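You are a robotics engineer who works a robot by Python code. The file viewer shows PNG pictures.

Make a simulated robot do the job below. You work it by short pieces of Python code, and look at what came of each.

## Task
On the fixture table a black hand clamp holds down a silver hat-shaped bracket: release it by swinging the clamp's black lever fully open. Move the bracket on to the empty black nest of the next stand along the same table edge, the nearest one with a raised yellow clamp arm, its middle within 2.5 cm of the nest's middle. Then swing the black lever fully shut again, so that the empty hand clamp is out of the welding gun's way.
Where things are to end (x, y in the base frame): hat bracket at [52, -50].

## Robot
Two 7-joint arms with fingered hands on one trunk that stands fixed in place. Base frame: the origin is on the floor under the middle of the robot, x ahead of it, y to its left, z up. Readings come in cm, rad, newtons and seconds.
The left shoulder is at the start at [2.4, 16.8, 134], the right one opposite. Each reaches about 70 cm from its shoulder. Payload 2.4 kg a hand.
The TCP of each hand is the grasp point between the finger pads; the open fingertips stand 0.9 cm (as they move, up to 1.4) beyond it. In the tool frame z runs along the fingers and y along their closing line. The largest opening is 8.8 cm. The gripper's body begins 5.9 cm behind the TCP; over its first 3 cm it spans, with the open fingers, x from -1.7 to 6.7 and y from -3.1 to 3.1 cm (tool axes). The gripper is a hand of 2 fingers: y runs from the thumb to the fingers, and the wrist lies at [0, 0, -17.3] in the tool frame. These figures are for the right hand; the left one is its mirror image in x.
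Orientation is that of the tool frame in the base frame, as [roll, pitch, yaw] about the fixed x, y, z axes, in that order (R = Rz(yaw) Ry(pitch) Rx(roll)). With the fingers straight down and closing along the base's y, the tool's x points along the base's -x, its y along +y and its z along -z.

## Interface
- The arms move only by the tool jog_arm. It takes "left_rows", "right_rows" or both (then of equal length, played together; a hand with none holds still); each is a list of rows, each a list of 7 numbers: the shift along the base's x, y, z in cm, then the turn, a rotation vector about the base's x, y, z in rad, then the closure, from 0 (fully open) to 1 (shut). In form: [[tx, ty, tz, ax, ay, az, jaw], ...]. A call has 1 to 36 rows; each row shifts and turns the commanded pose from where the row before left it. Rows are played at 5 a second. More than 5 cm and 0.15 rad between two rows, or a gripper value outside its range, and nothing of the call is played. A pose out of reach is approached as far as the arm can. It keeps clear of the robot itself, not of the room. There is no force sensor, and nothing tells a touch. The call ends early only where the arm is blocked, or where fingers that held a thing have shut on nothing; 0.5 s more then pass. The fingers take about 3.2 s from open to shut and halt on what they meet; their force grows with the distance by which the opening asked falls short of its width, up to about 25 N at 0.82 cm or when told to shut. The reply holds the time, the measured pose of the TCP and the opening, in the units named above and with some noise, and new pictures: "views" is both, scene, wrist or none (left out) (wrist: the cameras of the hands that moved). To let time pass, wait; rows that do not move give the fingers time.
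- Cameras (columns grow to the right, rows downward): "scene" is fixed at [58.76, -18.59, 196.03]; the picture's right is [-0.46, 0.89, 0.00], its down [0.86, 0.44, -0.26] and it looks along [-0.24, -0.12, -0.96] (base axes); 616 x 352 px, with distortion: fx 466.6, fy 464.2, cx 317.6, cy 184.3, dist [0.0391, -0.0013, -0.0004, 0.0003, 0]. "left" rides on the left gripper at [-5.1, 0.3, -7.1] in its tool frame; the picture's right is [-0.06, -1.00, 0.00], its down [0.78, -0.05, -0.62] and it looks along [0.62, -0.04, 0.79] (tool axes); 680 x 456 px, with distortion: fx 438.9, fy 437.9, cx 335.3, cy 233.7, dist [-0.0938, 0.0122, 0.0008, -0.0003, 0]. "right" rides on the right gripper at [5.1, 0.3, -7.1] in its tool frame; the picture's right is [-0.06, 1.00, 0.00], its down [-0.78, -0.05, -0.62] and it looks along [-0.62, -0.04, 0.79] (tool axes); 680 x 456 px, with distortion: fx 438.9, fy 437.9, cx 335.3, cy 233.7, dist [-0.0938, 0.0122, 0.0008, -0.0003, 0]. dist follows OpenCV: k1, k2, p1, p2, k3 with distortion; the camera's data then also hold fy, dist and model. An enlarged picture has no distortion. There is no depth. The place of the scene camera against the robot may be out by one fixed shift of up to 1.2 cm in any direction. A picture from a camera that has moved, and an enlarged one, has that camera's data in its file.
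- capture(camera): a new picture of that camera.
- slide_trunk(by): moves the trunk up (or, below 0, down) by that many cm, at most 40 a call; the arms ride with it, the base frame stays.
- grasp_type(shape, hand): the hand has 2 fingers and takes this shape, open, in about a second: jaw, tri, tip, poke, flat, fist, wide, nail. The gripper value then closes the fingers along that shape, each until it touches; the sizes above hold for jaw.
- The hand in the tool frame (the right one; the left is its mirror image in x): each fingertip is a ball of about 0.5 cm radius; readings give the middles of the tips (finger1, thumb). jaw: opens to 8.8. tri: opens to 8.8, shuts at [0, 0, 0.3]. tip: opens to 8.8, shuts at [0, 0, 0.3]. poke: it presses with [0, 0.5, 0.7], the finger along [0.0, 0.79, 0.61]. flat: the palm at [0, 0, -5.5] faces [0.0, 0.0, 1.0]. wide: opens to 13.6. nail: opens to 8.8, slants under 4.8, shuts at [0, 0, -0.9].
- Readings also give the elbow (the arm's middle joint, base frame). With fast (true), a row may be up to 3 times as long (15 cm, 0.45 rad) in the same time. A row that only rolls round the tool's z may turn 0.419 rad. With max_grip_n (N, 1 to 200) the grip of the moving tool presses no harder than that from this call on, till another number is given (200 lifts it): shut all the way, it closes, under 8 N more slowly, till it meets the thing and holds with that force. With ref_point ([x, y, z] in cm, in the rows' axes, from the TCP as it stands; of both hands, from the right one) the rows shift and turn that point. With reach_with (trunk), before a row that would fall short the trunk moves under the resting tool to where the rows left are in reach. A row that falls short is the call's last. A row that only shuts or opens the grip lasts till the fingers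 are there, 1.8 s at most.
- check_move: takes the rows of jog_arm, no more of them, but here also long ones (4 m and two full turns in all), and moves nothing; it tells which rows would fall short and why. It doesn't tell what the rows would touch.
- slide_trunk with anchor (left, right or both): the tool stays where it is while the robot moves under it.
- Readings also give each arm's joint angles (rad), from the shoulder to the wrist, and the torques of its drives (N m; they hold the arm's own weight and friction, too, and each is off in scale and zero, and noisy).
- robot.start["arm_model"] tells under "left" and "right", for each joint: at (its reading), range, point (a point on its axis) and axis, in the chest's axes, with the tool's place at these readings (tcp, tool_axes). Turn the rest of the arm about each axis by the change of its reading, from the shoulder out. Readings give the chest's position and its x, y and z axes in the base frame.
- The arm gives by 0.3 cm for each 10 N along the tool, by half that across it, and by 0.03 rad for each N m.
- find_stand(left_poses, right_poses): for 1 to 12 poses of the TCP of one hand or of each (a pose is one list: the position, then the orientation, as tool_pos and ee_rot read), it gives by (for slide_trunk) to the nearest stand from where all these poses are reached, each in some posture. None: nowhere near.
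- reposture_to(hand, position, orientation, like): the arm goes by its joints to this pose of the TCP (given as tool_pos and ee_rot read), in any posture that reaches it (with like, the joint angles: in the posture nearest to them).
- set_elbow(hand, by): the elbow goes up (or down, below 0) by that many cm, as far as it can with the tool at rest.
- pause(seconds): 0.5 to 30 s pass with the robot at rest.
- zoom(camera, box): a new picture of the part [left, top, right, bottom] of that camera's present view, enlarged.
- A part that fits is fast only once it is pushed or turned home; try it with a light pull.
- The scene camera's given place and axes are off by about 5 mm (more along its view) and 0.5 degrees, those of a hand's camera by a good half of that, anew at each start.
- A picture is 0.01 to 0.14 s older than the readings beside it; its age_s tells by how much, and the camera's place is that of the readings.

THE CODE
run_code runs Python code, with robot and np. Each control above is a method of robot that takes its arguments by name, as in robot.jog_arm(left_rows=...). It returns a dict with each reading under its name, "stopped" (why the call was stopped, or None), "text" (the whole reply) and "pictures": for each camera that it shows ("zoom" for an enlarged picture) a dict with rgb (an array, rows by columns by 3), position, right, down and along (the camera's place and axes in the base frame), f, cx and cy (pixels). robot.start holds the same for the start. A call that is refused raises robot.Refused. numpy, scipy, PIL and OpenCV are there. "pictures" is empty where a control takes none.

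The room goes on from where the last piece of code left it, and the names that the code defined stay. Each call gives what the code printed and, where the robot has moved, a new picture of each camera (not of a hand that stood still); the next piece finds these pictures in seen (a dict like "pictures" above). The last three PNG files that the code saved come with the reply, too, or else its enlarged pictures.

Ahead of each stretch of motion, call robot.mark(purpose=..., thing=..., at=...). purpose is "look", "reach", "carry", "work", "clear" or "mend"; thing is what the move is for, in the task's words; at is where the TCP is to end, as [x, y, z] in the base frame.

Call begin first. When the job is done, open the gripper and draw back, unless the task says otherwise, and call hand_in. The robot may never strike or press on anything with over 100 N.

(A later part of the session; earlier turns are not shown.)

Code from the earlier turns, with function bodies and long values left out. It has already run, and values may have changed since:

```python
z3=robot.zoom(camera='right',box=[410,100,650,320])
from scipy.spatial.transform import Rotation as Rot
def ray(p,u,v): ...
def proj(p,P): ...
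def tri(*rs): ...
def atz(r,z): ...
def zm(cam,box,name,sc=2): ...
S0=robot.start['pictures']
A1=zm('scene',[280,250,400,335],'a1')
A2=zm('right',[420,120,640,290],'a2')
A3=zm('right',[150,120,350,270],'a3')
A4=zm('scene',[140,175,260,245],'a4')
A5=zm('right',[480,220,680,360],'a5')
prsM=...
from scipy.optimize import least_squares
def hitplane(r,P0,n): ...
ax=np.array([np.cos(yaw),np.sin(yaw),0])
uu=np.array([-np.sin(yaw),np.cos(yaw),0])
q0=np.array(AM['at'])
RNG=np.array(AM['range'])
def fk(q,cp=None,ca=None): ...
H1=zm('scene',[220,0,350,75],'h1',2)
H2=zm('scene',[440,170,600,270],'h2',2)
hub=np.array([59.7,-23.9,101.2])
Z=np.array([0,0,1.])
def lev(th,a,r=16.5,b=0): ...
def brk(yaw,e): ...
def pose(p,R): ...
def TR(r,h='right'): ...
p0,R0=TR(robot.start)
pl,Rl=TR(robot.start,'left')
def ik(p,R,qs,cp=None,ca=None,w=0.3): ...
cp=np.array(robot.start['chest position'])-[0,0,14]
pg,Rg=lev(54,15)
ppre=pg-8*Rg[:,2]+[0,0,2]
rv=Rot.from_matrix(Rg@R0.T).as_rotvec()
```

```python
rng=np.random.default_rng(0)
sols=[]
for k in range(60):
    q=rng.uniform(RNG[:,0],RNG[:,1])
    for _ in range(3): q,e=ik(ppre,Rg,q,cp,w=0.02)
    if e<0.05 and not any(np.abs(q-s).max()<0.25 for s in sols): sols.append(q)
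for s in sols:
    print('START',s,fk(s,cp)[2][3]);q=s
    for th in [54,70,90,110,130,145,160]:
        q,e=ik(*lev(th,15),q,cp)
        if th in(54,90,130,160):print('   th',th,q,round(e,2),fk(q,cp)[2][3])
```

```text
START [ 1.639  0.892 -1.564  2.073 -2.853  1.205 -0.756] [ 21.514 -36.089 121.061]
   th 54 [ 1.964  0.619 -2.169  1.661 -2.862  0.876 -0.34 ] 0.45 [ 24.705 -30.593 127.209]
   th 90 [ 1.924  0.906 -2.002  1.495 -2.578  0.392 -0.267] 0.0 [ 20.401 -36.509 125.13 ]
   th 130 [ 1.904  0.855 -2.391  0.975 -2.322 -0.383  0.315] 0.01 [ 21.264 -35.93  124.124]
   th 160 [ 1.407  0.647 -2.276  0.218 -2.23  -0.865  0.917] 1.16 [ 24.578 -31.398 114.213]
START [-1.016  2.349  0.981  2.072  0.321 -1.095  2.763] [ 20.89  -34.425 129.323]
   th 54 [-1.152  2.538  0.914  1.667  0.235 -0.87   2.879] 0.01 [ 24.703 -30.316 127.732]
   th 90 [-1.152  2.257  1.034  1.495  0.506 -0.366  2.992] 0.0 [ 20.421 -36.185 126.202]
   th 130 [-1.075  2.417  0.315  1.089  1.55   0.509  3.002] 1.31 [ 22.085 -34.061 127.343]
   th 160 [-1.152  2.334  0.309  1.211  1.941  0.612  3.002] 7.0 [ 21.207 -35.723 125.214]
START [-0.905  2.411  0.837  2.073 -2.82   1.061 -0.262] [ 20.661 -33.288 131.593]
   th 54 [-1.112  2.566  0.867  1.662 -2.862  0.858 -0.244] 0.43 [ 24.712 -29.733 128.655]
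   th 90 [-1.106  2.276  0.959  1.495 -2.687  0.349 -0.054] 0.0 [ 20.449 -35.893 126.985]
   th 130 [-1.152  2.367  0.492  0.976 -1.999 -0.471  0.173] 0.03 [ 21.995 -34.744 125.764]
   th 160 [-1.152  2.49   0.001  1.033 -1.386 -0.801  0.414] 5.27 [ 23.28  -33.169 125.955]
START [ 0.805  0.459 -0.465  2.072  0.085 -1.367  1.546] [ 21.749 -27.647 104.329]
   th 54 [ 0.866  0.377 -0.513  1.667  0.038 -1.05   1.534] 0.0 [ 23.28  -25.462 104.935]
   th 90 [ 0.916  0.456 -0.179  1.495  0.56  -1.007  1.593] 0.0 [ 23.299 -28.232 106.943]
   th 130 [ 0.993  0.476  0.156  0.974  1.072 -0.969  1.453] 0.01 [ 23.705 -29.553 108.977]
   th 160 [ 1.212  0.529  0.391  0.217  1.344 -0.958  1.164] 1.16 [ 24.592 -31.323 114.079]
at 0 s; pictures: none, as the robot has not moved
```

```python
ppre=pg-9*Rg[:,2]+[0,0,1.5]
qn=np.array([0.805,0.459,-0.465,2.072,0.085,-1.367,1.546])
qn,e=ik(ppre,Rg,qn,cp);print(qn,e)
robot.mark(purpose='reach',thing="the clamp's black lever",at=[float(v) for v in pg])
P=pose(ppre+[0,0,14],Rg)
try:
    r=robot.reposture_to(hand='right',position=P[:3],orientation=P[3:],like=[float(v) for v in qn]);print(r['text'])
except robot.Refused as ex: print('refused',ex)
```

```text
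[ 0.779  0.47  -0.462  2.119  0.079 -1.388  1.555] 0.0006852461462955474
t: 4.0
left_tool_pos: [35.81, -1.96, 129.96]
left_ee_rot: [3.141, -0.003, -3.141]
left_width: 8.77
left_shape: jaw
left_fingertips: [[-0.03, 4.85, 0.34], [0.03, -4.98, 0.26]]
left_joint angles: [1.829, 0.269, -1.389, 1.604, -1.323, 1.803, -0.185]
left_joint torques: [6.71, 1.15, 4.05, -1.87, -0.03, 0.05, 0.27]
left_elbow: [28.39, 21.41, 140.69]
right_tool_pos: [49.47, -14.23, 131.83]
right_ee_rot: [1.918, -0.899, 1.288]
right_width: 8.78
right_shape: jaw
right_fingertips: [[-0.03, 4.91, 0.4], [0.04, -5.03, 0.32]]
right_joint angles: [1.457, 0.902, -1.353, 2.138, 0.262, -1.276, 2.281]
right_joint torques: [4.56, 0.23, 3.97, 0.15, -0.17, -0.03, 0.04]
right_elbow: [21.13, -36.22, 132.04]
trunk travel left (down, up): [-56.9, 28.1]
chest position: [0.84, -0.21, 133.99]
chest axes: [[0.9998, 0.0, -0.019], [0.0, 1.0, 0.0009], [0.019, -0.0009, 0.9998]]
at 4 s; pictures: scene, right
```

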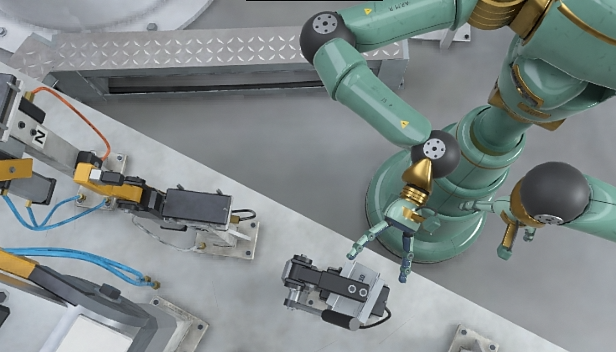

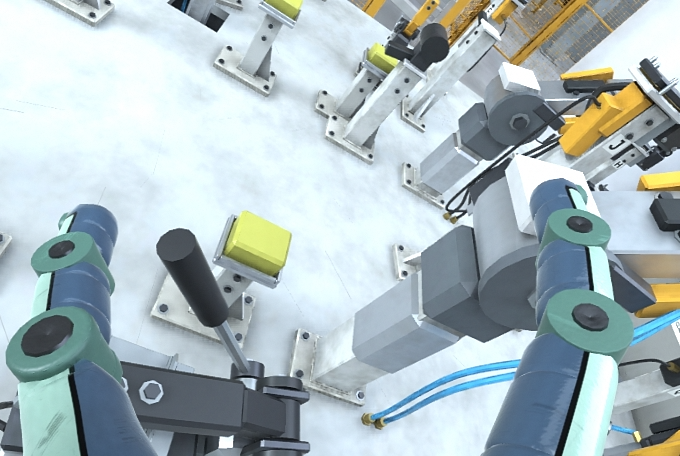

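```python
r1=r;S1=dict(seen)
B1=zm('right',[100,300,330,456],'b1')
B2=zm('right',[100,210,310,350],'b2')
B3=zm('scene',[320,170,500,290],'b3')
```

```text
at 4 s; pictures: b1.png, b2.png, b3.png
```

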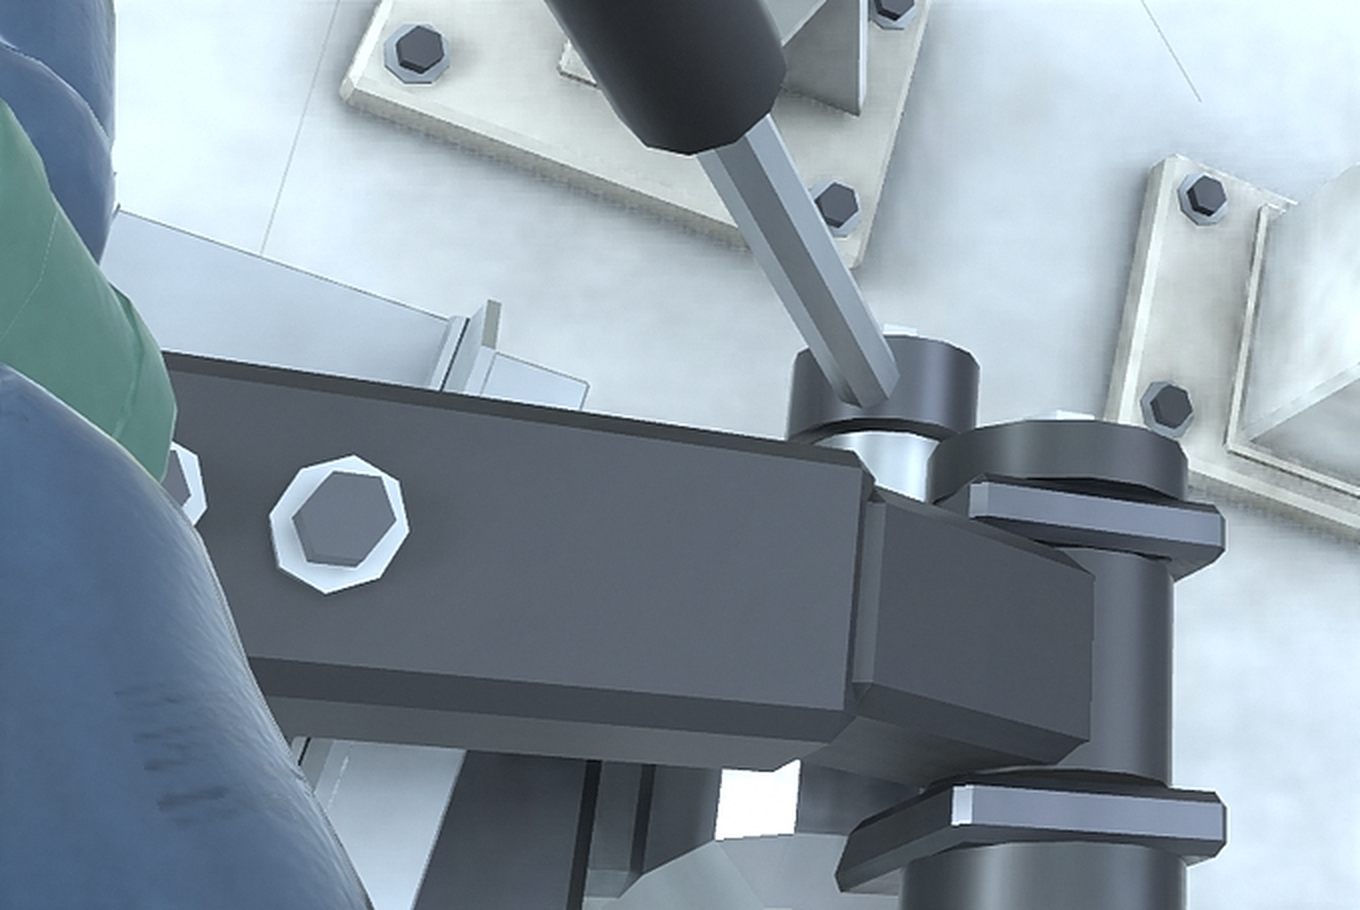

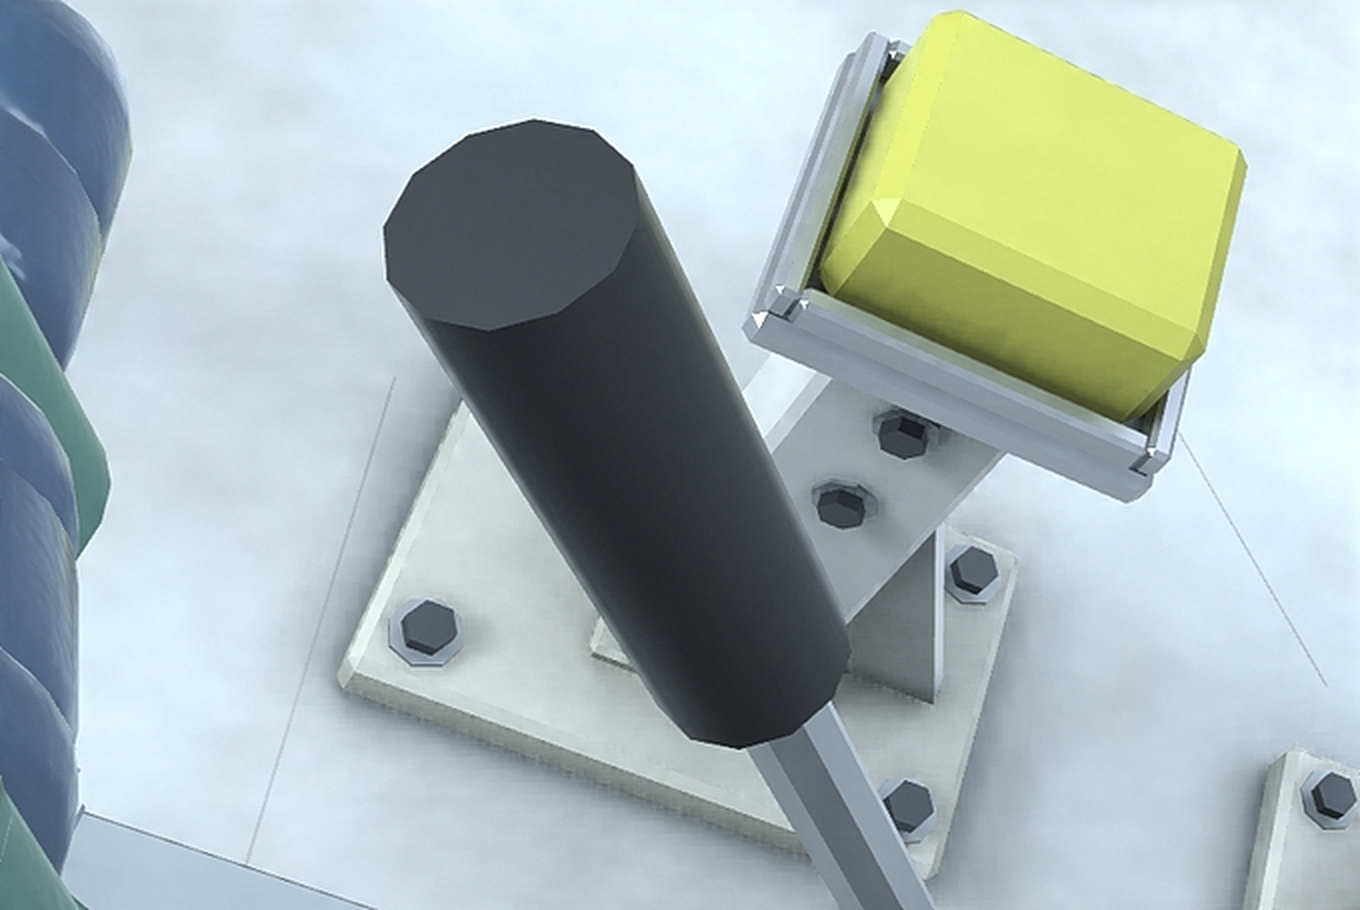

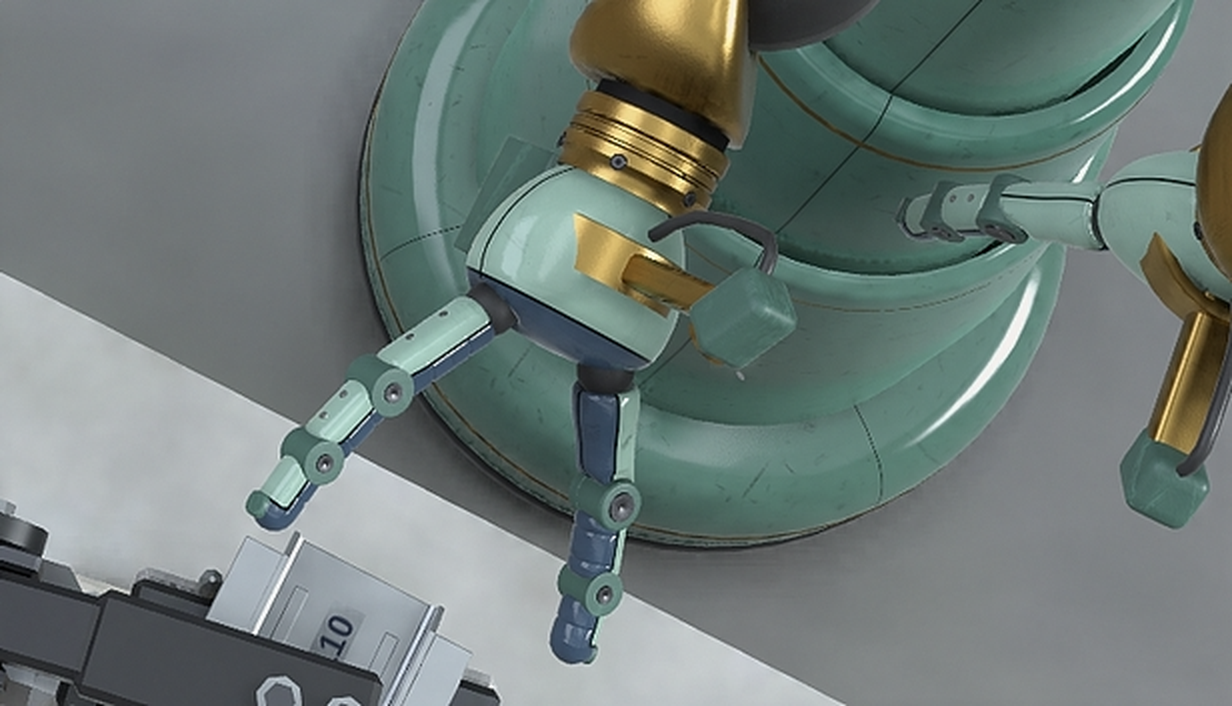

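```python
print('tip',tri(ray(A1,735,617),ray(B2,511,224)),tri(ray(A5,925,530),ray(B2,511,224)))
print('bolt1',tri(ray(A1,716,323),ray(B1,345,516)))
print('knee far',tri(ray(A1,432,289),ray(B1,861,467)),tri(ray(A2,603,634),ray(B1,861,467)))
print('flange fL',tri(ray(A1,498,440),ray(B1,589,381)))
r=robot.slide_trunk(by=-14);print(r['text'])
```

```text
tip (array([ 57.756, -12.476, 116.518]), [0.09737202370946234, 0.09737202370946668]) (array([ 57.957, -12.632, 116.418]), [0.13922861473743642, 0.13922861473744155])
bolt1 (array([ 52.266, -14.999, 109.156]), [0.14713942311409495, 0.14713942311409314])
knee far (array([ 54.507, -20.725, 109.102]), [0.008126580940044165, 0.008126580940012678]) (array([ 55.031, -21.084, 108.519]), [0.3055126404570809, 0.30551264045706783])
flange fL (array([ 56.517, -18.098, 103.946]), [0.15710579184851936, 0.15710579184851173])
t: 6.2
left_tool_pos: [35.77, -1.89, 116.06]
left_ee_rot: [3.141, -0.003, -3.141]
left_width: 8.77
left_shape: jaw
left_fingertips: [[-0.03, 4.85, 0.34], [0.03, -4.98, 0.26]]
left_joint angles: [1.799, 0.262, -1.292, 1.648, -1.368, 1.878, -0.131]
left_joint torques: [6.3, 1.17, 3.72, -2.1, -0.07, -0.03, 0.22]
left_elbow: [29.24, 21.25, 125.51]
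right_tool_pos: [49.55, -14.15, 117.99]
right_ee_rot: [1.916, -0.899, 1.29]
right_width: 8.78
right_shape: jaw
right_fingertips: [[-0.03, 4.91, 0.4], [0.04, -5.03, 0.32]]
right_joint angles: [0.836, 0.527, -0.504, 2.178, 0.101, -1.428, 1.62]
right_joint torques: [4.45, 2.11, 2.15, 0.95, -0.16, 0.32, 0.07]
right_elbow: [22.14, -29.1, 104.48]
trunk travel left (down, up): [-42.9, 42.1]
chest position: [1.7, -0.11, 119.89]
chest axes: [[0.9985, 0.0, -0.0554], [0.0, 1.0, 0.0006], [0.0554, -0.0006, 0.9985]]
at 6 s; pictures: scene, right, left
```

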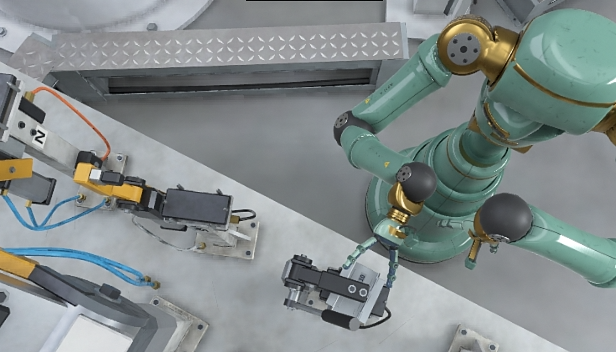

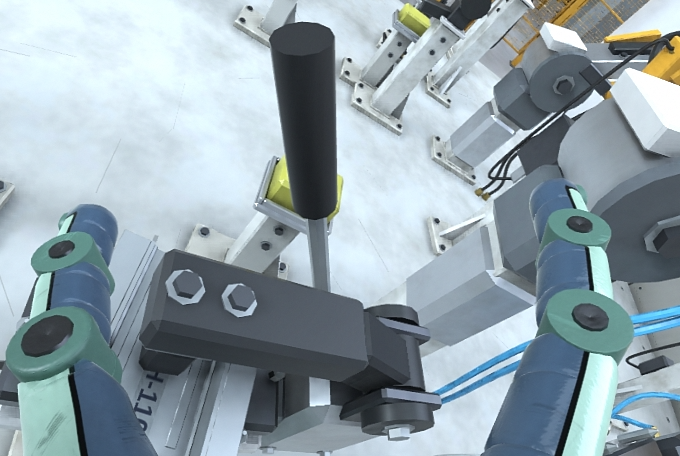

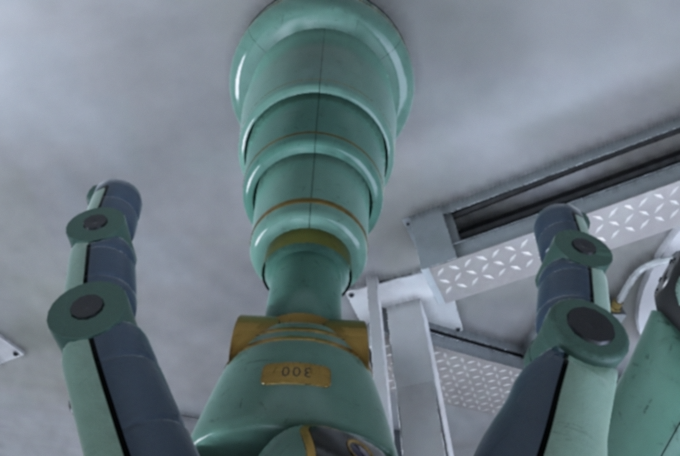

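```python
r2=r;S2=dict(seen)
C1=zm('right',[90,220,450,456],'c1')
C2=zm('right',[150,10,480,300],'c2')
C3=zm('scene',[310,220,450,310],'c3')
```

```text
at 6 s; pictures: c1.png, c2.png, c3.png
```

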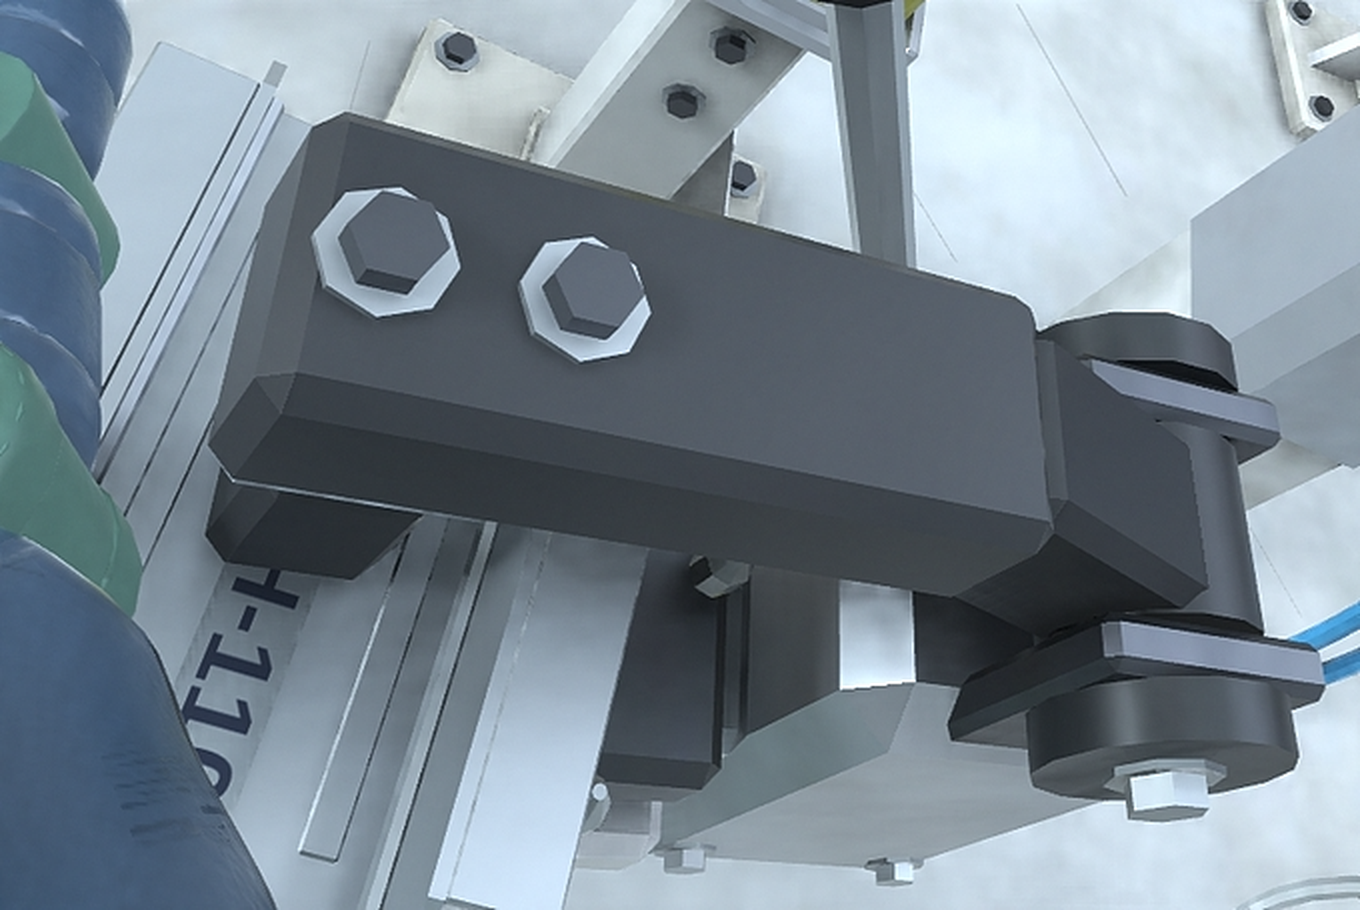

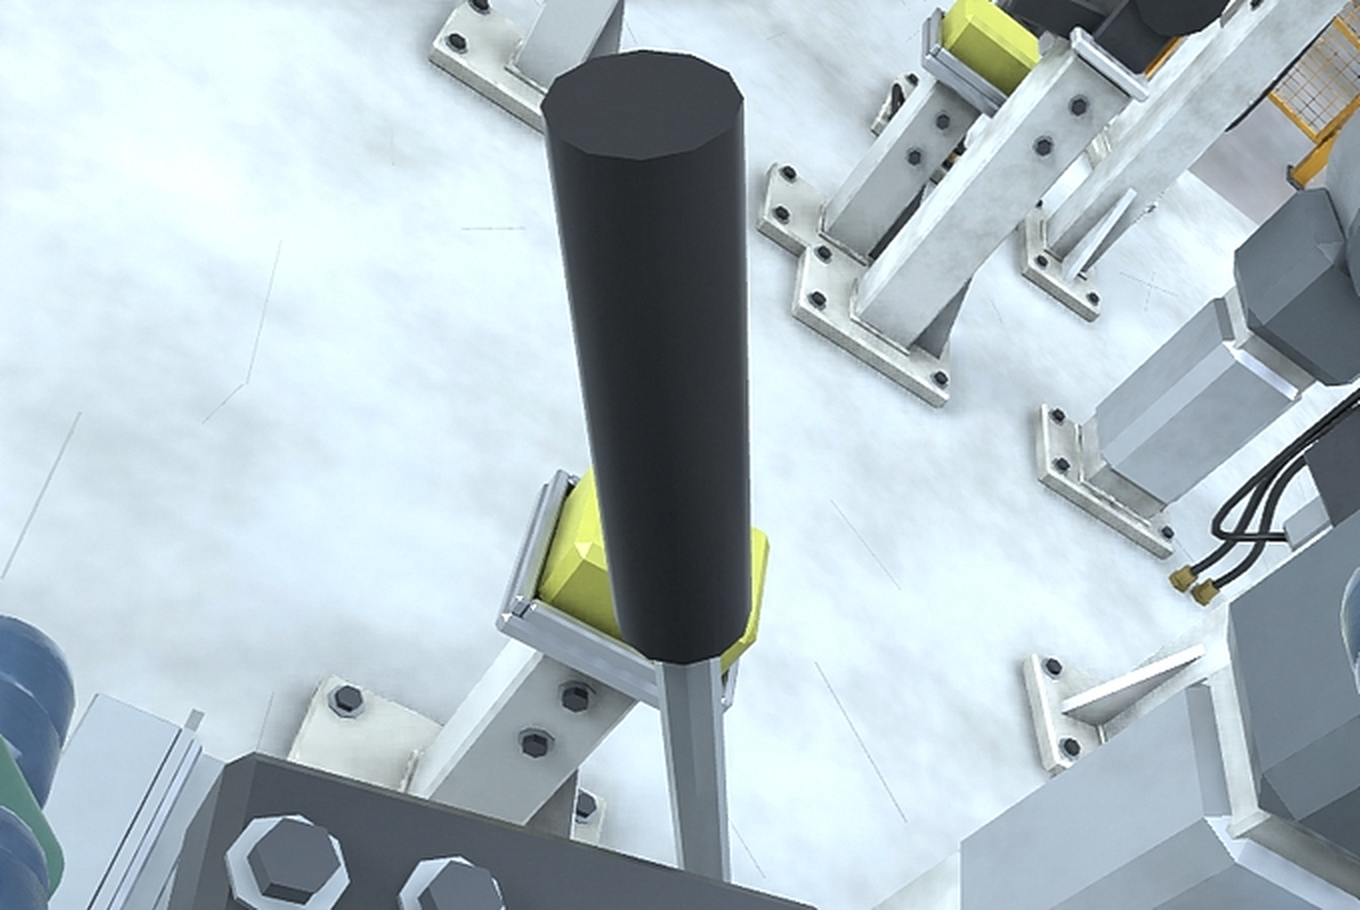

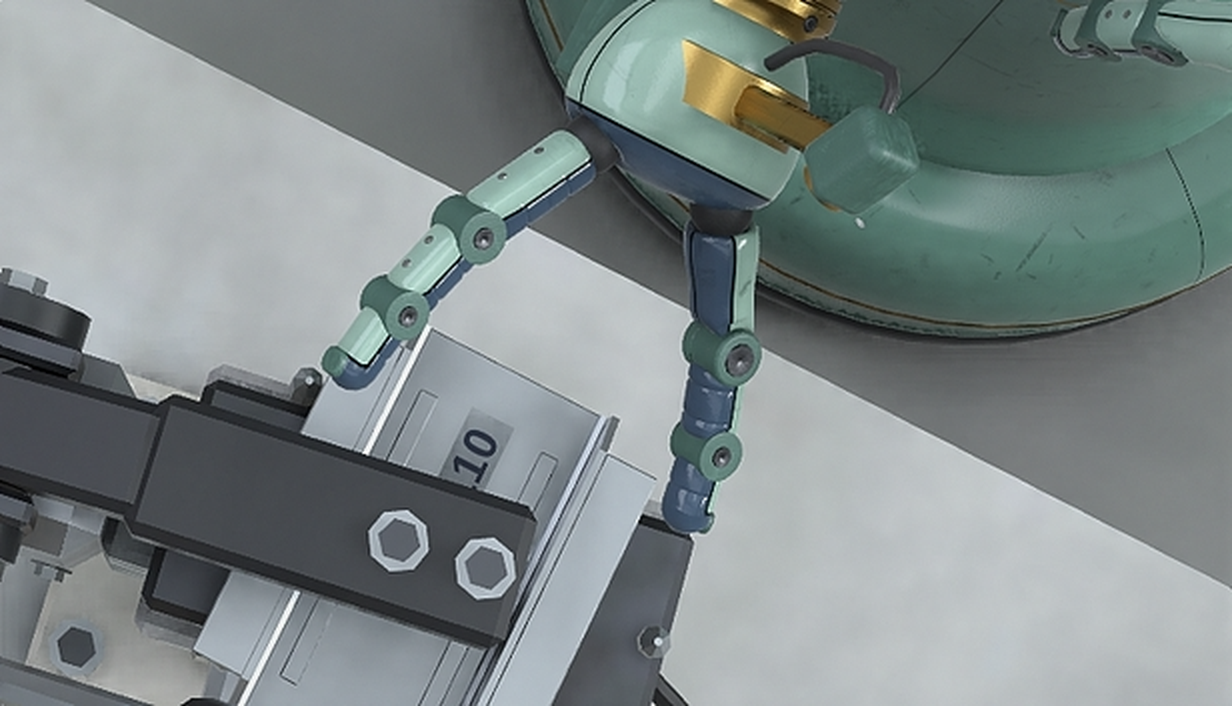

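```python
Z2=z3['pictures']['zoom']
V={'A1':(A1,'S'),'A4':(A4,'S'),'B3':(B3,'S'),'C3':(C3,'S'),'H1':(H1,'S'),'H2':(H2,'S'),'A2':(A2,0),'A3':(A3,0),'A5':(A5,0),'Z2':(Z2,0),'B1':(B1,1),'B2':(B2,1),'C1':(C1,2),'C2':(C2,2),'W2':(S2['right'],2)}
OB={'tip':{'A1':(735,617),'B2':(511,224),'C2':(643,104)},
'bolt1':{'A1':(716,323),'B1':(345,516),'C1':(594,284)},
'bolt2':{'A1':(808,353),'C1':(394,236)},
'pinLn':{'A1':(621,153),'A2':(657,274),'C1':(599,792)},
'flnL':{'A1':(670,93),'A2':(710,215)},'flnR':{'A1':(990,258),'A2':(1120,194)},
'flfL':{'A1':(498,440),'B1':(589,381)},'flfR':{'A1':(820,613),'C1':(161,42)},
'yb1':{'B2':(430,627),'C1':(459,46)},'yb2':{'B2':(908,803),'C1':(742,176),'Z2':(36,224)},'yb3':{'B2':(974,568),'Z2':(35,281)},
'yp1':{'B2':(903,438),'C2':(575,697),'Z2':(122,320)},'yp2':{'B2':(840,508),'C2':(535,743),'Z2':(114,295)},
'hubbolt':{'A1':(319,39),'A2':(331,393),'C1':(1169,808)},
}
for k,(a,b) in prsM.items():
    if k.startswith('pin'): OB['M'+k]={'A4':a,'A3':b}
p1,R1=TR(r1);p2,R2=TR(r2)
ft=np.array(r2['right_fingertips'])
KN=[('B3',p1+R1@ft[0],(275,507)),('B3',p1+R1@ft[1],(572,641)),('C3',p2+R2@ft[0],(350,364)),('C3',p2+R2@ft[1],(687,507)),
('H1',p0+R0@np.array(robot.start['right_fingertips'][0]),(868,585)),('H1',p0+R0@np.array(robot.start['right_fingertips'][1]),(282,312)),
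('W2',p2+R2@ft[0],(557,205)),('W2',p2+R2@ft[1],(89,231))]
def corr(p,d):
    q=dict(p);M=np.stack([p['right'],p['down'],p['along']],1)
    q['position']=np.array(p['position'])+M@d[:3];M2=M@Rot.from_rotvec(d[3:6]).as_matrix()
    q['right'],q['down'],q['along']=M2.T;return q
def ba():
    names=list(OB);nv=max(v[1] for v in V.values() if v[1]!='S')+1
    X0=np.array([tri(*[ray(V[v][0],*px) for v,px in OB[n].items()])[0] for n in names])
    def cams(x):
        return {k:corr(p,x[:6] if g=='S' else x[6:12]+x[12+6*g:18+6*g]) for k,(p,g) in V.items()}
    def f(x):
        C=cams(x);X=x[12+6*nv:].reshape(-1,3);res=[]
        for n,P in zip(names,X):
            for v,px in OB[n].items(): res+=list((proj(C[v],P)[0]-px)/2.5)
        for v,P,px in KN: res+=list((proj(C[v],P)[0]-px)/6)
        res+=list(x[:3]/0.8)+list(x[3:6]/0.008)+list(x[6:9]/0.3)+list(x[9:12]/0.005)
        for g in range(nv): res+=list(x[12+6*g:15+6*g]/0.06)+list(x[15+6*g:18+6*g]/0.002)
        return np.array(res)
    s=least_squares(f,np.r_[np.zeros(12+6*nv),X0.ravel()])
    print('rms',np.sqrt(np.mean(s.fun**2)),'max',np.abs(s.fun).max(),'scene',s.x[:6],'hand',s.x[6:12]);print(s.x[12:12+6*nv].reshape(-1,6))
    return s.x[:6],s.x[6:12],cams(s.x),dict(zip(names,s.x[12+6*nv:].reshape(-1,3)))
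dS,dW,C,X=ba()
for k,v in X.items():print(k,v)
print('hub',tri(ray(C['A1'],212,445),ray(C['B1'],884,398)))
print('shaft entry',tri(ray(C['A1'],238,455),ray(C['B1'],868,388)))
print('hub bolt',tri(ray(C['A1'],202,488),ray(C['B1'],900,340)))
a=atz(ray(C['A1'],432,289),109);b=atz(ray(C['A1'],822,422),109);print(np.degrees(np.arctan2(*(b-a)[1::-1])))
```

```text
rms 3.288839396821458 max 24.756919899059767 scene [-0.357  0.539 -0.819  0.011  0.    -0.002] hand [ 0.217 -0.536 -0.257 -0.011  0.007 -0.008]
[[ 0.003 -0.045 -0.04   0.     0.002 -0.001]
 [-0.039  0.17  -0.041  0.015 -0.001  0.001]
 [ 0.045 -0.147  0.071 -0.017  0.    -0.002]]
tip [ 57.851 -12.632 117.074]
bolt1 [ 52.354 -15.261 109.643]
bolt2 [ 51.911 -13.149 109.699]
pinLn [ 49.1   -18.855 103.59 ]
flnL [ 47.489 -18.331 104.107]
flnR [ 47.469  -9.915 104.077]
flfL [ 56.504 -18.314 104.941]
flfR [ 56.515 -10.1   103.959]
yb1 [ 66.098 -15.442  93.345]
yb2 [ 75.755 -29.365  76.215]
yb3 [ 86.503 -31.617  68.556]
yp1 [ 80.877 -25.268  81.424]
yp2 [ 80.962 -25.314  77.223]
hubbolt [ 50.273 -26.244 105.952]
Mpin nL [ 49.723 -54.544 108.169]
Mpin nR [ 46.998 -47.179 107.954]
Mpin L [ 53.695 -55.28  107.863]
Mpin R [ 49.732 -44.074 107.359]
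Mpin fL [ 56.232 -52.166 108.09 ]
Mpin fR [ 53.554 -44.784 107.92 ]
hub (array([ 59.672, -24.296, 100.073]), [0.15850488297120535, 0.1585048829712086])
shaft entry (array([ 59.534, -23.684, 100.687]), [0.052793657107351954, 0.052793657107359185])
hub bolt (array([ 60.607, -24.101, 100.457]), [0.057351423626234674, 0.05735142362622531])
98.67959365092746
at 6 s; pictures: none, as the robot has not moved
```

```python
for n in OB:
    P,e=tri(*[ray(V[v][0],*px) for v,px in OB[n].items()]);print(n,P,np.round(e,2))
for n in ['yb1','yb2','yb3','yp1','yp2']: OB.pop(n)
dS,dW,C,X=ba()
for n in OB: print(n,X[n],{v:(proj(C[v],X[n])[0]-px).round(0).tolist() for v,px in OB[n].items()})
for v,P,px in KN: print(v,(proj(C[v],P)[0]-px).round(0))
for nm,p in [('S1',S1['right']),('B1',B1),('B2',B2),('S2',S2['right']),('C1',C1),('C2',C2)]:print(nm,p['position'],p['along'],p['right'],p['f'],p['cx'],p['cy'])
```

```text
tip [ 57.725 -12.495 116.668] [0.11 0.1  0.05]
bolt1 [ 52.255 -15.017 109.228] [0.17 0.13 0.04]
bolt2 [ 51.963 -12.887 109.145] [0.09 0.09]
pinLn [ 49.526 -18.744 102.783] [0.46 0.59 0.23]
flnL [ 47.898 -18.295 103.527] [0.46 0.46]
flnR [ 47.933  -9.876 103.578] [0.4 0.4]
flfL [ 56.517 -18.098 103.946] [0.16 0.16]
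flfR [ 56.65   -9.731 103.559] [0.05 0.05]
yb1 [ 63.793 -14.595  96.829] [0.42 0.42]
yb2 [ 80.236 -31.281  68.634] [2.08 4.16 2.3 ]
yb3 [ 88.315 -32.279  64.94 ] [0.44 0.44]
yp1 [ 81.3   -24.997  80.688] [0.39 0.15 0.43]
yp2 [ 81.518 -25.058  76.34 ] [0.44 0.14 0.51]
hubbolt [ 50.654 -26.219 105.147] [0.5  0.6  0.15]
Mpin nL [ 49.767 -54.605 107.739] [0.59 0.59]
Mpin nR [ 47.142 -47.24  107.454] [0.6 0.6]
Mpin L [ 53.719 -55.378 107.403] [0.56 0.56]
Mpin R [ 49.904 -44.164 106.827] [0.54 0.54]
Mpin fL [ 56.281 -52.294 107.605] [0.56 0.56]
Mpin fR [ 53.696 -44.899 107.416] [0.57 0.57]
rms 0.37966980502525594 max 0.959239696297891 scene [-0.104 -0.445 -0.682 -0.002 -0.004 -0.004] hand [ 0.253 -0.275 -0.134 -0.     0.005  0.005]
[[ 0.012  0.007 -0.036 -0.     0.001 -0.   ]
 [-0.008 -0.015  0.003  0.001 -0.001  0.001]
 [ 0.006 -0.003  0.028 -0.     0.     0.   ]]
tip [ 57.821 -12.665 117.146] {'A1': [0.0, -0.0], 'B2': [1.0, 0.0], 'C2': [-1.0, -0.0]}
bolt1 [ 52.41  -15.179 109.665] {'A1': [0.0, 1.0], 'B1': [-0.0, 0.0], 'C1': [1.0, 0.0]}
bolt2 [ 52.055 -13.09  109.663] {'A1': [1.0, 1.0], 'C1': [0.0, 0.0]}
pinLn [ 49.431 -18.748 103.352] {'A1': [-2.0, -2.0], 'A2': [1.0, -1.0], 'C1': [-0.0, -1.0]}
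flnL [ 47.713 -18.278 103.999] {'A1': [-0.0, 0.0], 'A2': [0.0, -0.0]}
flnR [ 47.717  -9.903 104.142] {'A1': [1.0, -0.0], 'A2': [-0.0, 0.0]}
flfL [ 56.686 -18.306 104.385] {'A1': [-1.0, -1.0], 'B1': [-1.0, -1.0]}
flfR [ 56.732  -9.963 104.184] {'A1': [1.0, 0.0], 'C1': [0.0, 0.0]}
hubbolt [ 50.586 -26.185 105.607] {'A1': [-2.0, 1.0], 'A2': [2.0, 0.0], 'C1': [-0.0, 1.0]}
Mpin nL [ 49.926 -54.857 107.204] {'A4': [-0.0, -0.0], 'A3': [0.0, -0.0]}
Mpin nR [ 47.183 -47.325 107.184] {'A4': [-1.0, -0.0], 'A3': [1.0, -0.0]}
Mpin L [ 53.938 -55.633 106.866] {'A4': [1.0, 1.0], 'A3': [-1.0, 0.0]}
Mpin R [ 49.937 -44.19  106.654] {'A4': [2.0, 1.0], 'A3': [-2.0, 1.0]}
Mpin fL [ 56.491 -52.469 107.173] {'A4': [1.0, 0.0], 'A3': [-1.0, 0.0]}
Mpin fR [ 53.779 -44.939 107.199] {'A4': [-0.0, -0.0], 'A3': [0.0, -0.0]}
B3 [-1.  1.]
B3 [ 4. -1.]
C3 [-1.  3.]
C3 [0. 1.]
H1 [-3. -3.]
H1 [ 3. -3.]
W2 [-3. -3.]
W2 [ 3. -4.]
S1 [ 43.51 -11.43 137.48] [ 0.656 -0.345 -0.671] [ 0.108 -0.837  0.536] 438.9 335.3 233.7
B1 [ 43.51 -11.43 137.48] [ 0.656 -0.345 -0.671] [ 0.108 -0.837  0.536] 2380.2 1366.7 -360.5
B2 [ 43.51 -11.43 137.48] [ 0.656 -0.345 -0.671] [ 0.108 -0.837  0.536] 2737.4 1518.1 156.5
S2 [ 43.42 -11.3  123.64] [ 0.657 -0.343 -0.671] [ 0.109 -0.837  0.535] 438.9 335.3 233.7
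C1 [ 43.42 -11.3  123.64] [ 0.657 -0.343 -0.671] [ 0.109 -0.837  0.535] 1581.8 933.7 57.7
C2 [ 43.42 -11.3  123.64] [ 0.657 -0.343 -0.671] [ 0.109 -0.837  0.535] 1323.8 745.5 707.3
at 6 s; pictures: none, as the robot has not moved
```

```python
hb,e=tri(ray(C['A1'],212,445),ray(C['B1'],884,398));print('hub',hb,e)
print('shaft entry',tri(ray(C['A1'],238,455),ray(C['B1'],868,388)))
print('hub bolt',tri(ray(C['A1'],202,488),ray(C['B1'],900,340)))
a=atz(ray(C['A1'],432,289),109.3);b=atz(ray(C['A1'],822,422),109.3);print(np.degrees(np.arctan2(*(b-a)[1::-1])))
d=X['tip']-hb;print(np.degrees(np.arctan2(d[1],d[0])),np.linalg.norm(d),np.degrees(np.arcsin(d[2]/np.linalg.norm(d))))
yaw=np.radians(9.1);ax=np.array([np.cos(yaw),np.sin(yaw),0]);uu=np.array([-np.sin(yaw),np.cos(yaw),0])
for v,px in [('A2',(450,633)),('A2',(680,756)),('B1',(868,388)),('B1',(735,138)),('C1',(887,255)),('C2',(689,670))]:
    p=hitplane(ray(C[v],*px),X['tip'],ax);d=X['tip']-p;print(v,p,np.linalg.norm(d),np.degrees(np.arctan2(d[2],d@uu)))
# lever line from planes
def pl(v,a,b):
    o,d1=ray(C[v],*a);_,d2=ray(C[v],*b);n=np.cross(d1,d2);return n/np.linalg.norm(n)
for L in [19,19.5,20,20.5]:
  for th in [54,55,56]:
    h=X['tip']-L*(np.cos(np.radians(th))*uu+np.sin(np.radians(th))*Z);print(L,th,h,proj(C['A1'],h)[0].round(),proj(C['B1'],h)[0].round())
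print('dia',202/C2['f']*((X['tip']-C['C2']['position'])@C['C2']['along']))
```

```text
hub [ 59.942 -24.334  99.246] [0.06502674296789686, 0.06502674296789777]
shaft entry (array([ 59.794, -23.713,  99.903]), [0.037762243389268514, 0.03776224338926023])
hub bolt (array([ 60.879, -24.136,  99.672]), [0.039199283980965755, 0.0391992839809935])
98.84539198128628
100.2987151632472 21.472789484609685 56.47319230728605
A2 [ 59.267 -21.69  103.378] 16.526025139167725 56.422252924202816
A2 [ 58.713 -18.231 108.769] 10.09662936534988 56.063419888660796
B1 [ 59.571 -23.59  100.38 ] 20.088125423219463 56.57934742181392
B1 [ 58.721 -18.283 108.609] 10.258884382199797 56.32200492396023
C1 [ 59.297 -21.88  103.014] 16.935103311003427 56.559358334931034
C2 [ 58.69 -18.09 108.81] 9.984046139142569 56.61353548355085
19 54 [ 59.588 -23.693 101.775] [238. 445.] [908. 363.]
19 55 [ 59.545 -23.426 101.582] [249. 449.] [888. 364.]
19 56 [ 59.502 -23.156 101.394] [260. 453.] [868. 365.]
19.5 54 [ 59.634 -23.983 101.37 ] [227. 442.] [915. 373.]
19.5 55 [ 59.59  -23.709 101.173] [239. 445.] [894. 374.]
19.5 56 [ 59.546 -23.432 100.98 ] [250. 449.] [873. 375.]
20 54 [ 59.681 -24.273 100.966] [216. 438.] [921. 384.]
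20 55 [ 59.636 -23.993 100.763] [228. 442.] [900. 385.]
20 56 [ 59.59  -23.708 100.565] [240. 446.] [879. 386.]
20.5 54 [ 59.727 -24.563 100.561] [206. 434.] [927. 394.]
20.5 55 [ 59.681 -24.276 100.353] [218. 438.] [906. 395.]
20.5 56 [ 59.634 -23.985 100.151] [230. 442.] [885. 396.]
dia 2.1952533758456916
at 6 s; pictures: none, as the robot has not moved
```

```python
TH0=56.3;RG=18.3
hub=X['tip']-21.1*(np.cos(np.radians(TH0))*uu+np.sin(np.radians(TH0))*Z);print(hub)
def lp(th,a=15,deep=0.6):
    p,R=lev(th,a,RG);return p+deep*R[:,2],R
def rows_to(cur,wps):
    rows=[];p,R=cur
    for P,Rm,j in wps:
        rows.append([float(v) for v in list(P-p)+list(Rot.from_matrix(Rm@R.T).as_rotvec())+[j]]);p,R=P,Rm
    return rows,(p,R)
def sm(n): 
    s=np.arange(1,n+1)/n;return s*s*(3-2*s)
def line(cur,goal,n,j0,j1):
    v=Rot.from_matrix(goal[1]@cur[1].T).as_rotvec()
    return [(cur[0]+(goal[0]-cur[0])*s,Rot.from_rotvec(v*s).as_matrix()@cur[1],j0+(j1-j0)*(i+1)/n) for i,s in enumerate(sm(n))]
rd=[robot.capture(camera='right') for _ in range(4)]
print([x.get('right_tool_pos') for x in rd])
cur=(p2,R2)
w=line(cur,lp(TH0),9,0,0.5)
rows,end=rows_to(cur,w)
rows2,_=rows_to(cur,w+[(*lp(t),0.5) for t in np.arange(61,176,5)])
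print(robot.check_move(right_rows=rows2)['text'])
r=robot.jog_arm(right_rows=rows);cur=end;print(r['text']);print(end[0])
```

```text
[ 59.673 -24.225  99.592]
[None, None, None, None]
right hand would fall short: row 28, 29, 30, 31, 32 (row 28: the arm is stretched; short by 1.6 cm and 0.087 rad; the last pose is in reach with the trunk moved by -20.0 cm; with reach_with the robot looks for a place from which the rows are in reach)
right fingertips at the last pose, as now bent (base frame): [[63.5, -42.5, 97.5], [63.2, -41.0, 107.3]]
t: 8.5
left_tool_pos: [35.77, -1.89, 115.91]
left_ee_rot: [3.141, -0.003, -3.141]
left_width: 8.77
left_shape: jaw
left_fingertips: [[-0.03, 4.85, 0.34], [0.03, -4.98, 0.26]]
left_joint angles: [1.799, 0.262, -1.292, 1.649, -1.368, 1.876, -0.129]
left_joint torques: [6.54, 1.16, 3.97, -1.53, 0.0, 0.04, 0.26]
left_elbow: [29.24, 21.25, 125.51]
right_tool_pos: [58.6, -14.23, 114.72]
right_ee_rot: [1.941, -0.932, 1.277]
right_width: 4.74
right_shape: jaw
right_fingertips: [[-0.08, 2.65, 0.39], [0.01, -2.83, 0.36]]
right_joint angles: [0.902, 0.412, -0.527, 1.724, 0.073, -1.08, 1.583]
right_joint torques: [5.22, 1.85, 2.52, 2.31, -0.09, 0.33, 0.0]
right_elbow: [23.83, -26.44, 104.99]
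right joints allow a turn about the tool's z of: [2.443, -6.109]
trunk travel left (down, up): [-42.9, 42.1]
chest position: [1.74, -0.1, 119.88]
chest axes: [[0.9984, 0.0, -0.0558], [0.0, 1.0, 0.0005], [0.0558, -0.0005, 0.9984]]
[ 58.653 -14.193 114.687]
at 9 s; pictures: scene, right
```

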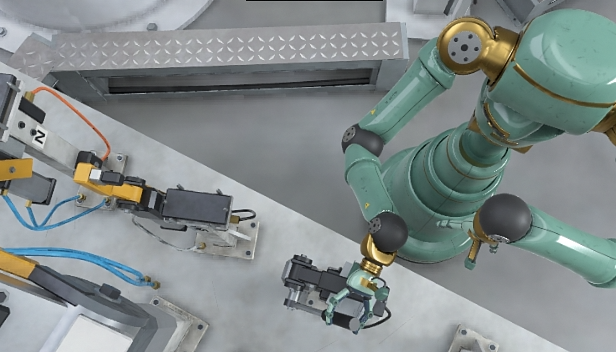

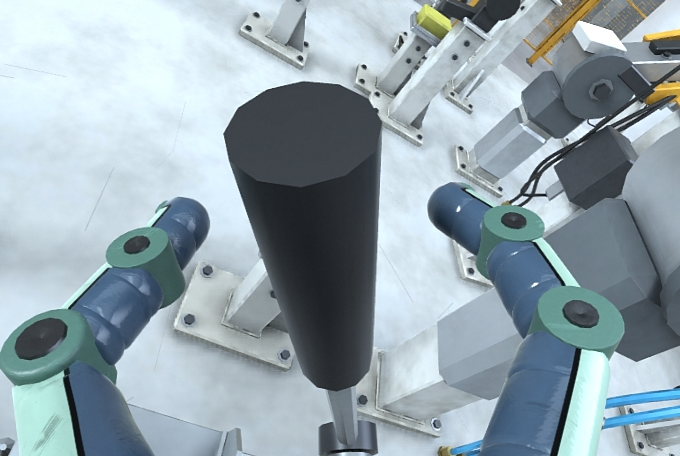

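```python
r3=r;S3=dict(seen);p3,R3=TR(r3)
W3=corr(S3['right'],dW)
print('tip pred',proj(W3,X['tip']),'hub pred',proj(W3,hub))
ft=np.array(r3['right_fingertips']);print([proj(W3,p3+R3@t) for t in ft])
for px in [(513,220),(580,314),(135,245),(42,338)]:
    P=hitplane(ray(W3,*px),p3+R3[:,0]*0.7,R3[:,0]);print(px,R3.T@(P-p3))
W2=corr(S2['right'],dW)
for px in [(579,223),(590,316),(62,249),(47,333)]:
    P=hitplane(ray(W2,*px),p2+R2[:,0]*0.7,R2[:,0]);print(px,R2.T@(P-p2))
D1=zm('right',[260,340,430,456],'d1',1)
D2=zm('scene',[275,240,435,345],'d2')
```

```text
tip pred [[304.158 131.466]] hub pred [[349.578 441.485]]
[array([[451.755, 213.776]]), array([[189.266, 225.332]])]
(513, 220) [ 0.7    3.353 -0.941]
(580, 314) [ 0.7    3.587 -3.107]
(135, 245) [ 0.7   -3.256 -1.083]
(42, 338) [ 0.7   -3.951 -3.121]
(579, 223) [ 0.7    4.505 -1.29 ]
(590, 316) [ 0.7    3.753 -3.334]
(62, 249) [ 0.7   -4.683 -1.229]
(47, 333) [ 0.7   -3.936 -3.195]
at 9 s; pictures: d1.png, d2.png
```

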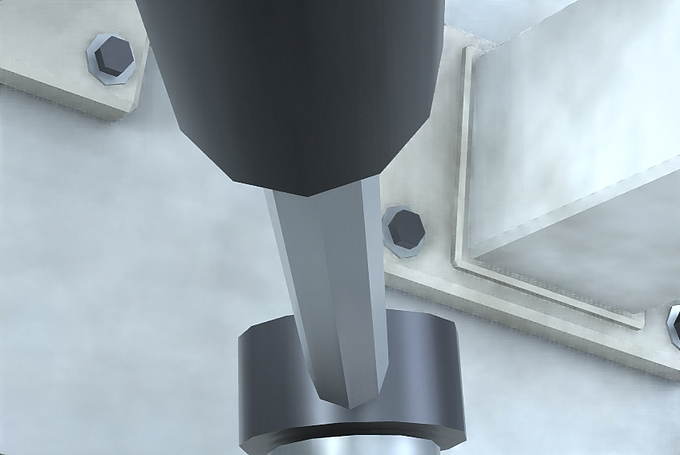

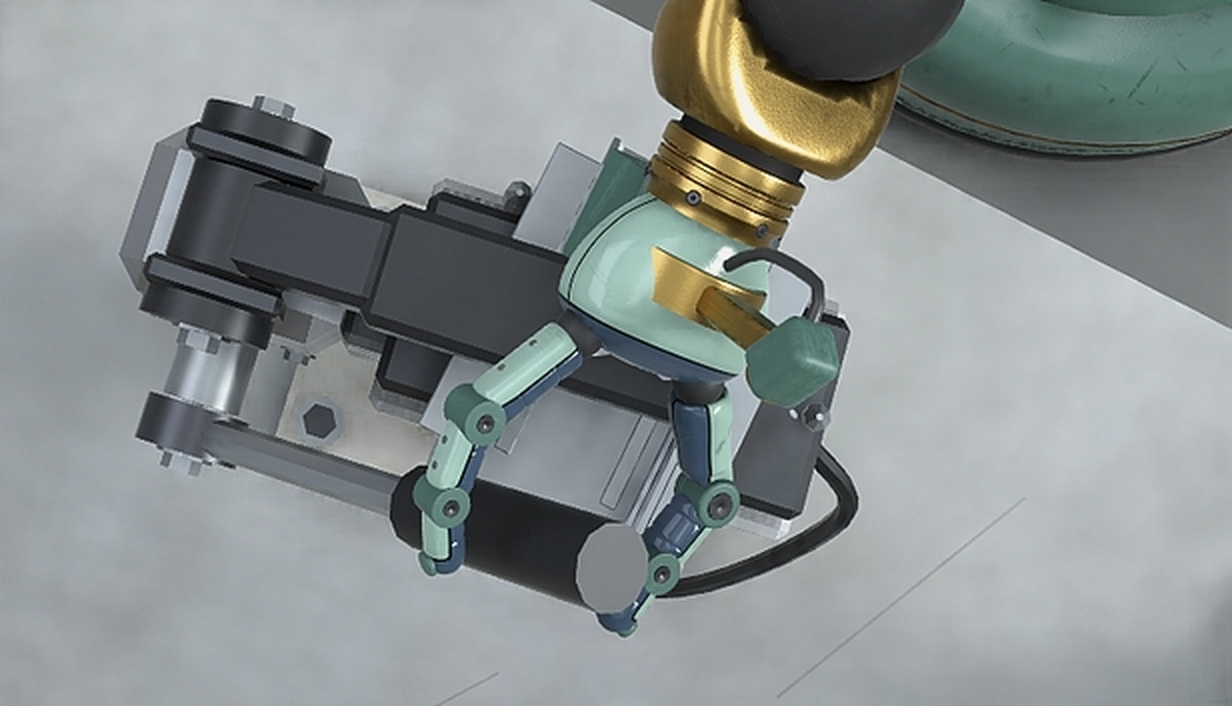

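```python
DEEP=0.15
def show(r,cur=None):
    p,R=TR(r)
    print('t',r['t'],'stop',r['stopped'],'pos',p,'w',r['right_width'],'tips',r['right_fingertips'])
    print('  q',r['right_joint angles'],'tau',r['right_joint torques'],'chest',r['chest position'])
    if cur is not None: print('  err tool',R.T@(p-cur[0]),'rot',R.T@Rot.from_matrix(R@cur[1].T).as_rotvec())
    d=p-hub;print('  hand angle',np.degrees(np.arctan2(d[2],d@uu)))
rows,end=rows_to(cur,line(cur,lp(TH0,15,DEEP),3,0.5,0.7)+[(*lp(TH0,15,DEEP),1.0)])
r=robot.jog_arm(right_rows=rows);cur=end;show(r,cur)
if 1.5<r['right_width']<2.6:
    robot.mark(purpose='work',thing="swing the clamp's black lever fully open",at=[float(v) for v in lp(130,15,DEEP)[0]])
    ths=TH0+np.cumsum([1,2,3,4,4,4.5,4.5,4.5,4.5,4.5,4.2,4,2.5,1.5])
    rows,end=rows_to(cur,[(*lp(t,15,DEEP),1.0) for t in ths])
    r=robot.jog_arm(right_rows=rows);cur=end;print(ths[-1]);show(r,cur)
```

```text
t 10.7 stop None pos [ 58.46 -14.14 114.73] w 1.67 tips [[0.1, 1.21, 0.24], [0.01, -1.14, 0.15]]
  q [0.895, 0.415, -0.524, 1.744, 0.072, -1.093, 1.585] tau [5.54, 1.19, 2.5, 2.58, -0.06, -0.1, 0.01] chest [1.92, -0.05, 120.01]
  err tool [ 0.032 -0.046  0.253] rot [-0.002 -0.002 -0.001]
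  hand angle 56.158080476676716
105.0
t 13.9 stop None pos [ 60.23 -28.68 117.36] w 3.73 tips [[0.01, -1.44, -1.25], [0.0, -1.01, 0.12]]
  q [0.948, 0.545, -0.084, 1.393, 0.831, -0.983, 1.6] tau [5.3, 5.15, 2.64, -1.15, -0.81, 0.6, -0.01] chest [1.35, 0.06, 119.93]
  err tool [-0.015 -0.265 -0.305] rot [ 0.001 -0.001 -0.007]
  hand angle 104.1719397391349
at 14 s; pictures: scene, right
```

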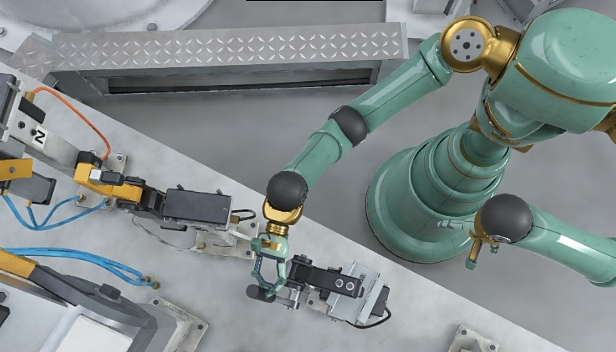

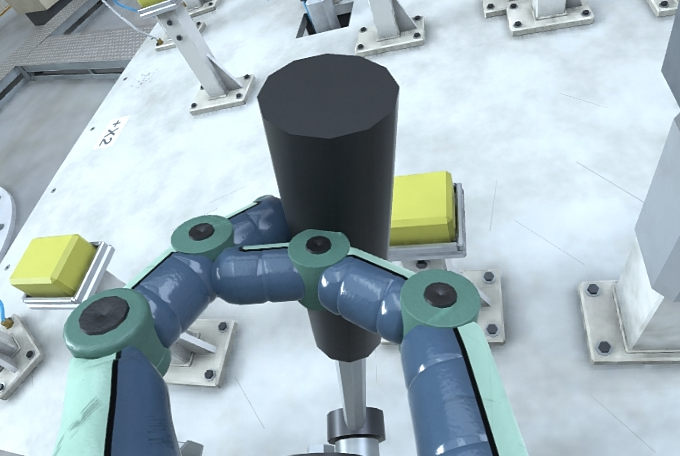

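```python
r4=r;S4=dict(seen);p4,R4=TR(r4)
E1=corr(zm('scene',[230,225,400,335],'e1'),dS)
E2=corr(zm('right',[170,30,500,456],'e2'),dW)
def tipat(th,L=21.1): return hub+L*(np.cos(np.radians(th))*uu+np.sin(np.radians(th))*Z)
for th in [100,102,104,106]: print(th,proj(E1,tipat(th)),proj(E2,tipat(th)))
print(proj(E2,hub),proj(E1,hub))
```

```text
100 [[287.035 438.846]] [[406.673 189.376]]
102 [[260.449 429.76 ]] [[501.797 178.327]]
104 [[234.334 420.833]] [[599.311 169.946]]
106 [[208.744 412.081]] [[698.244 164.37 ]]
[[713.485 841.48 ]] [[471.667 499.79 ]]
at 14 s; pictures: e1.png, e2.png
```

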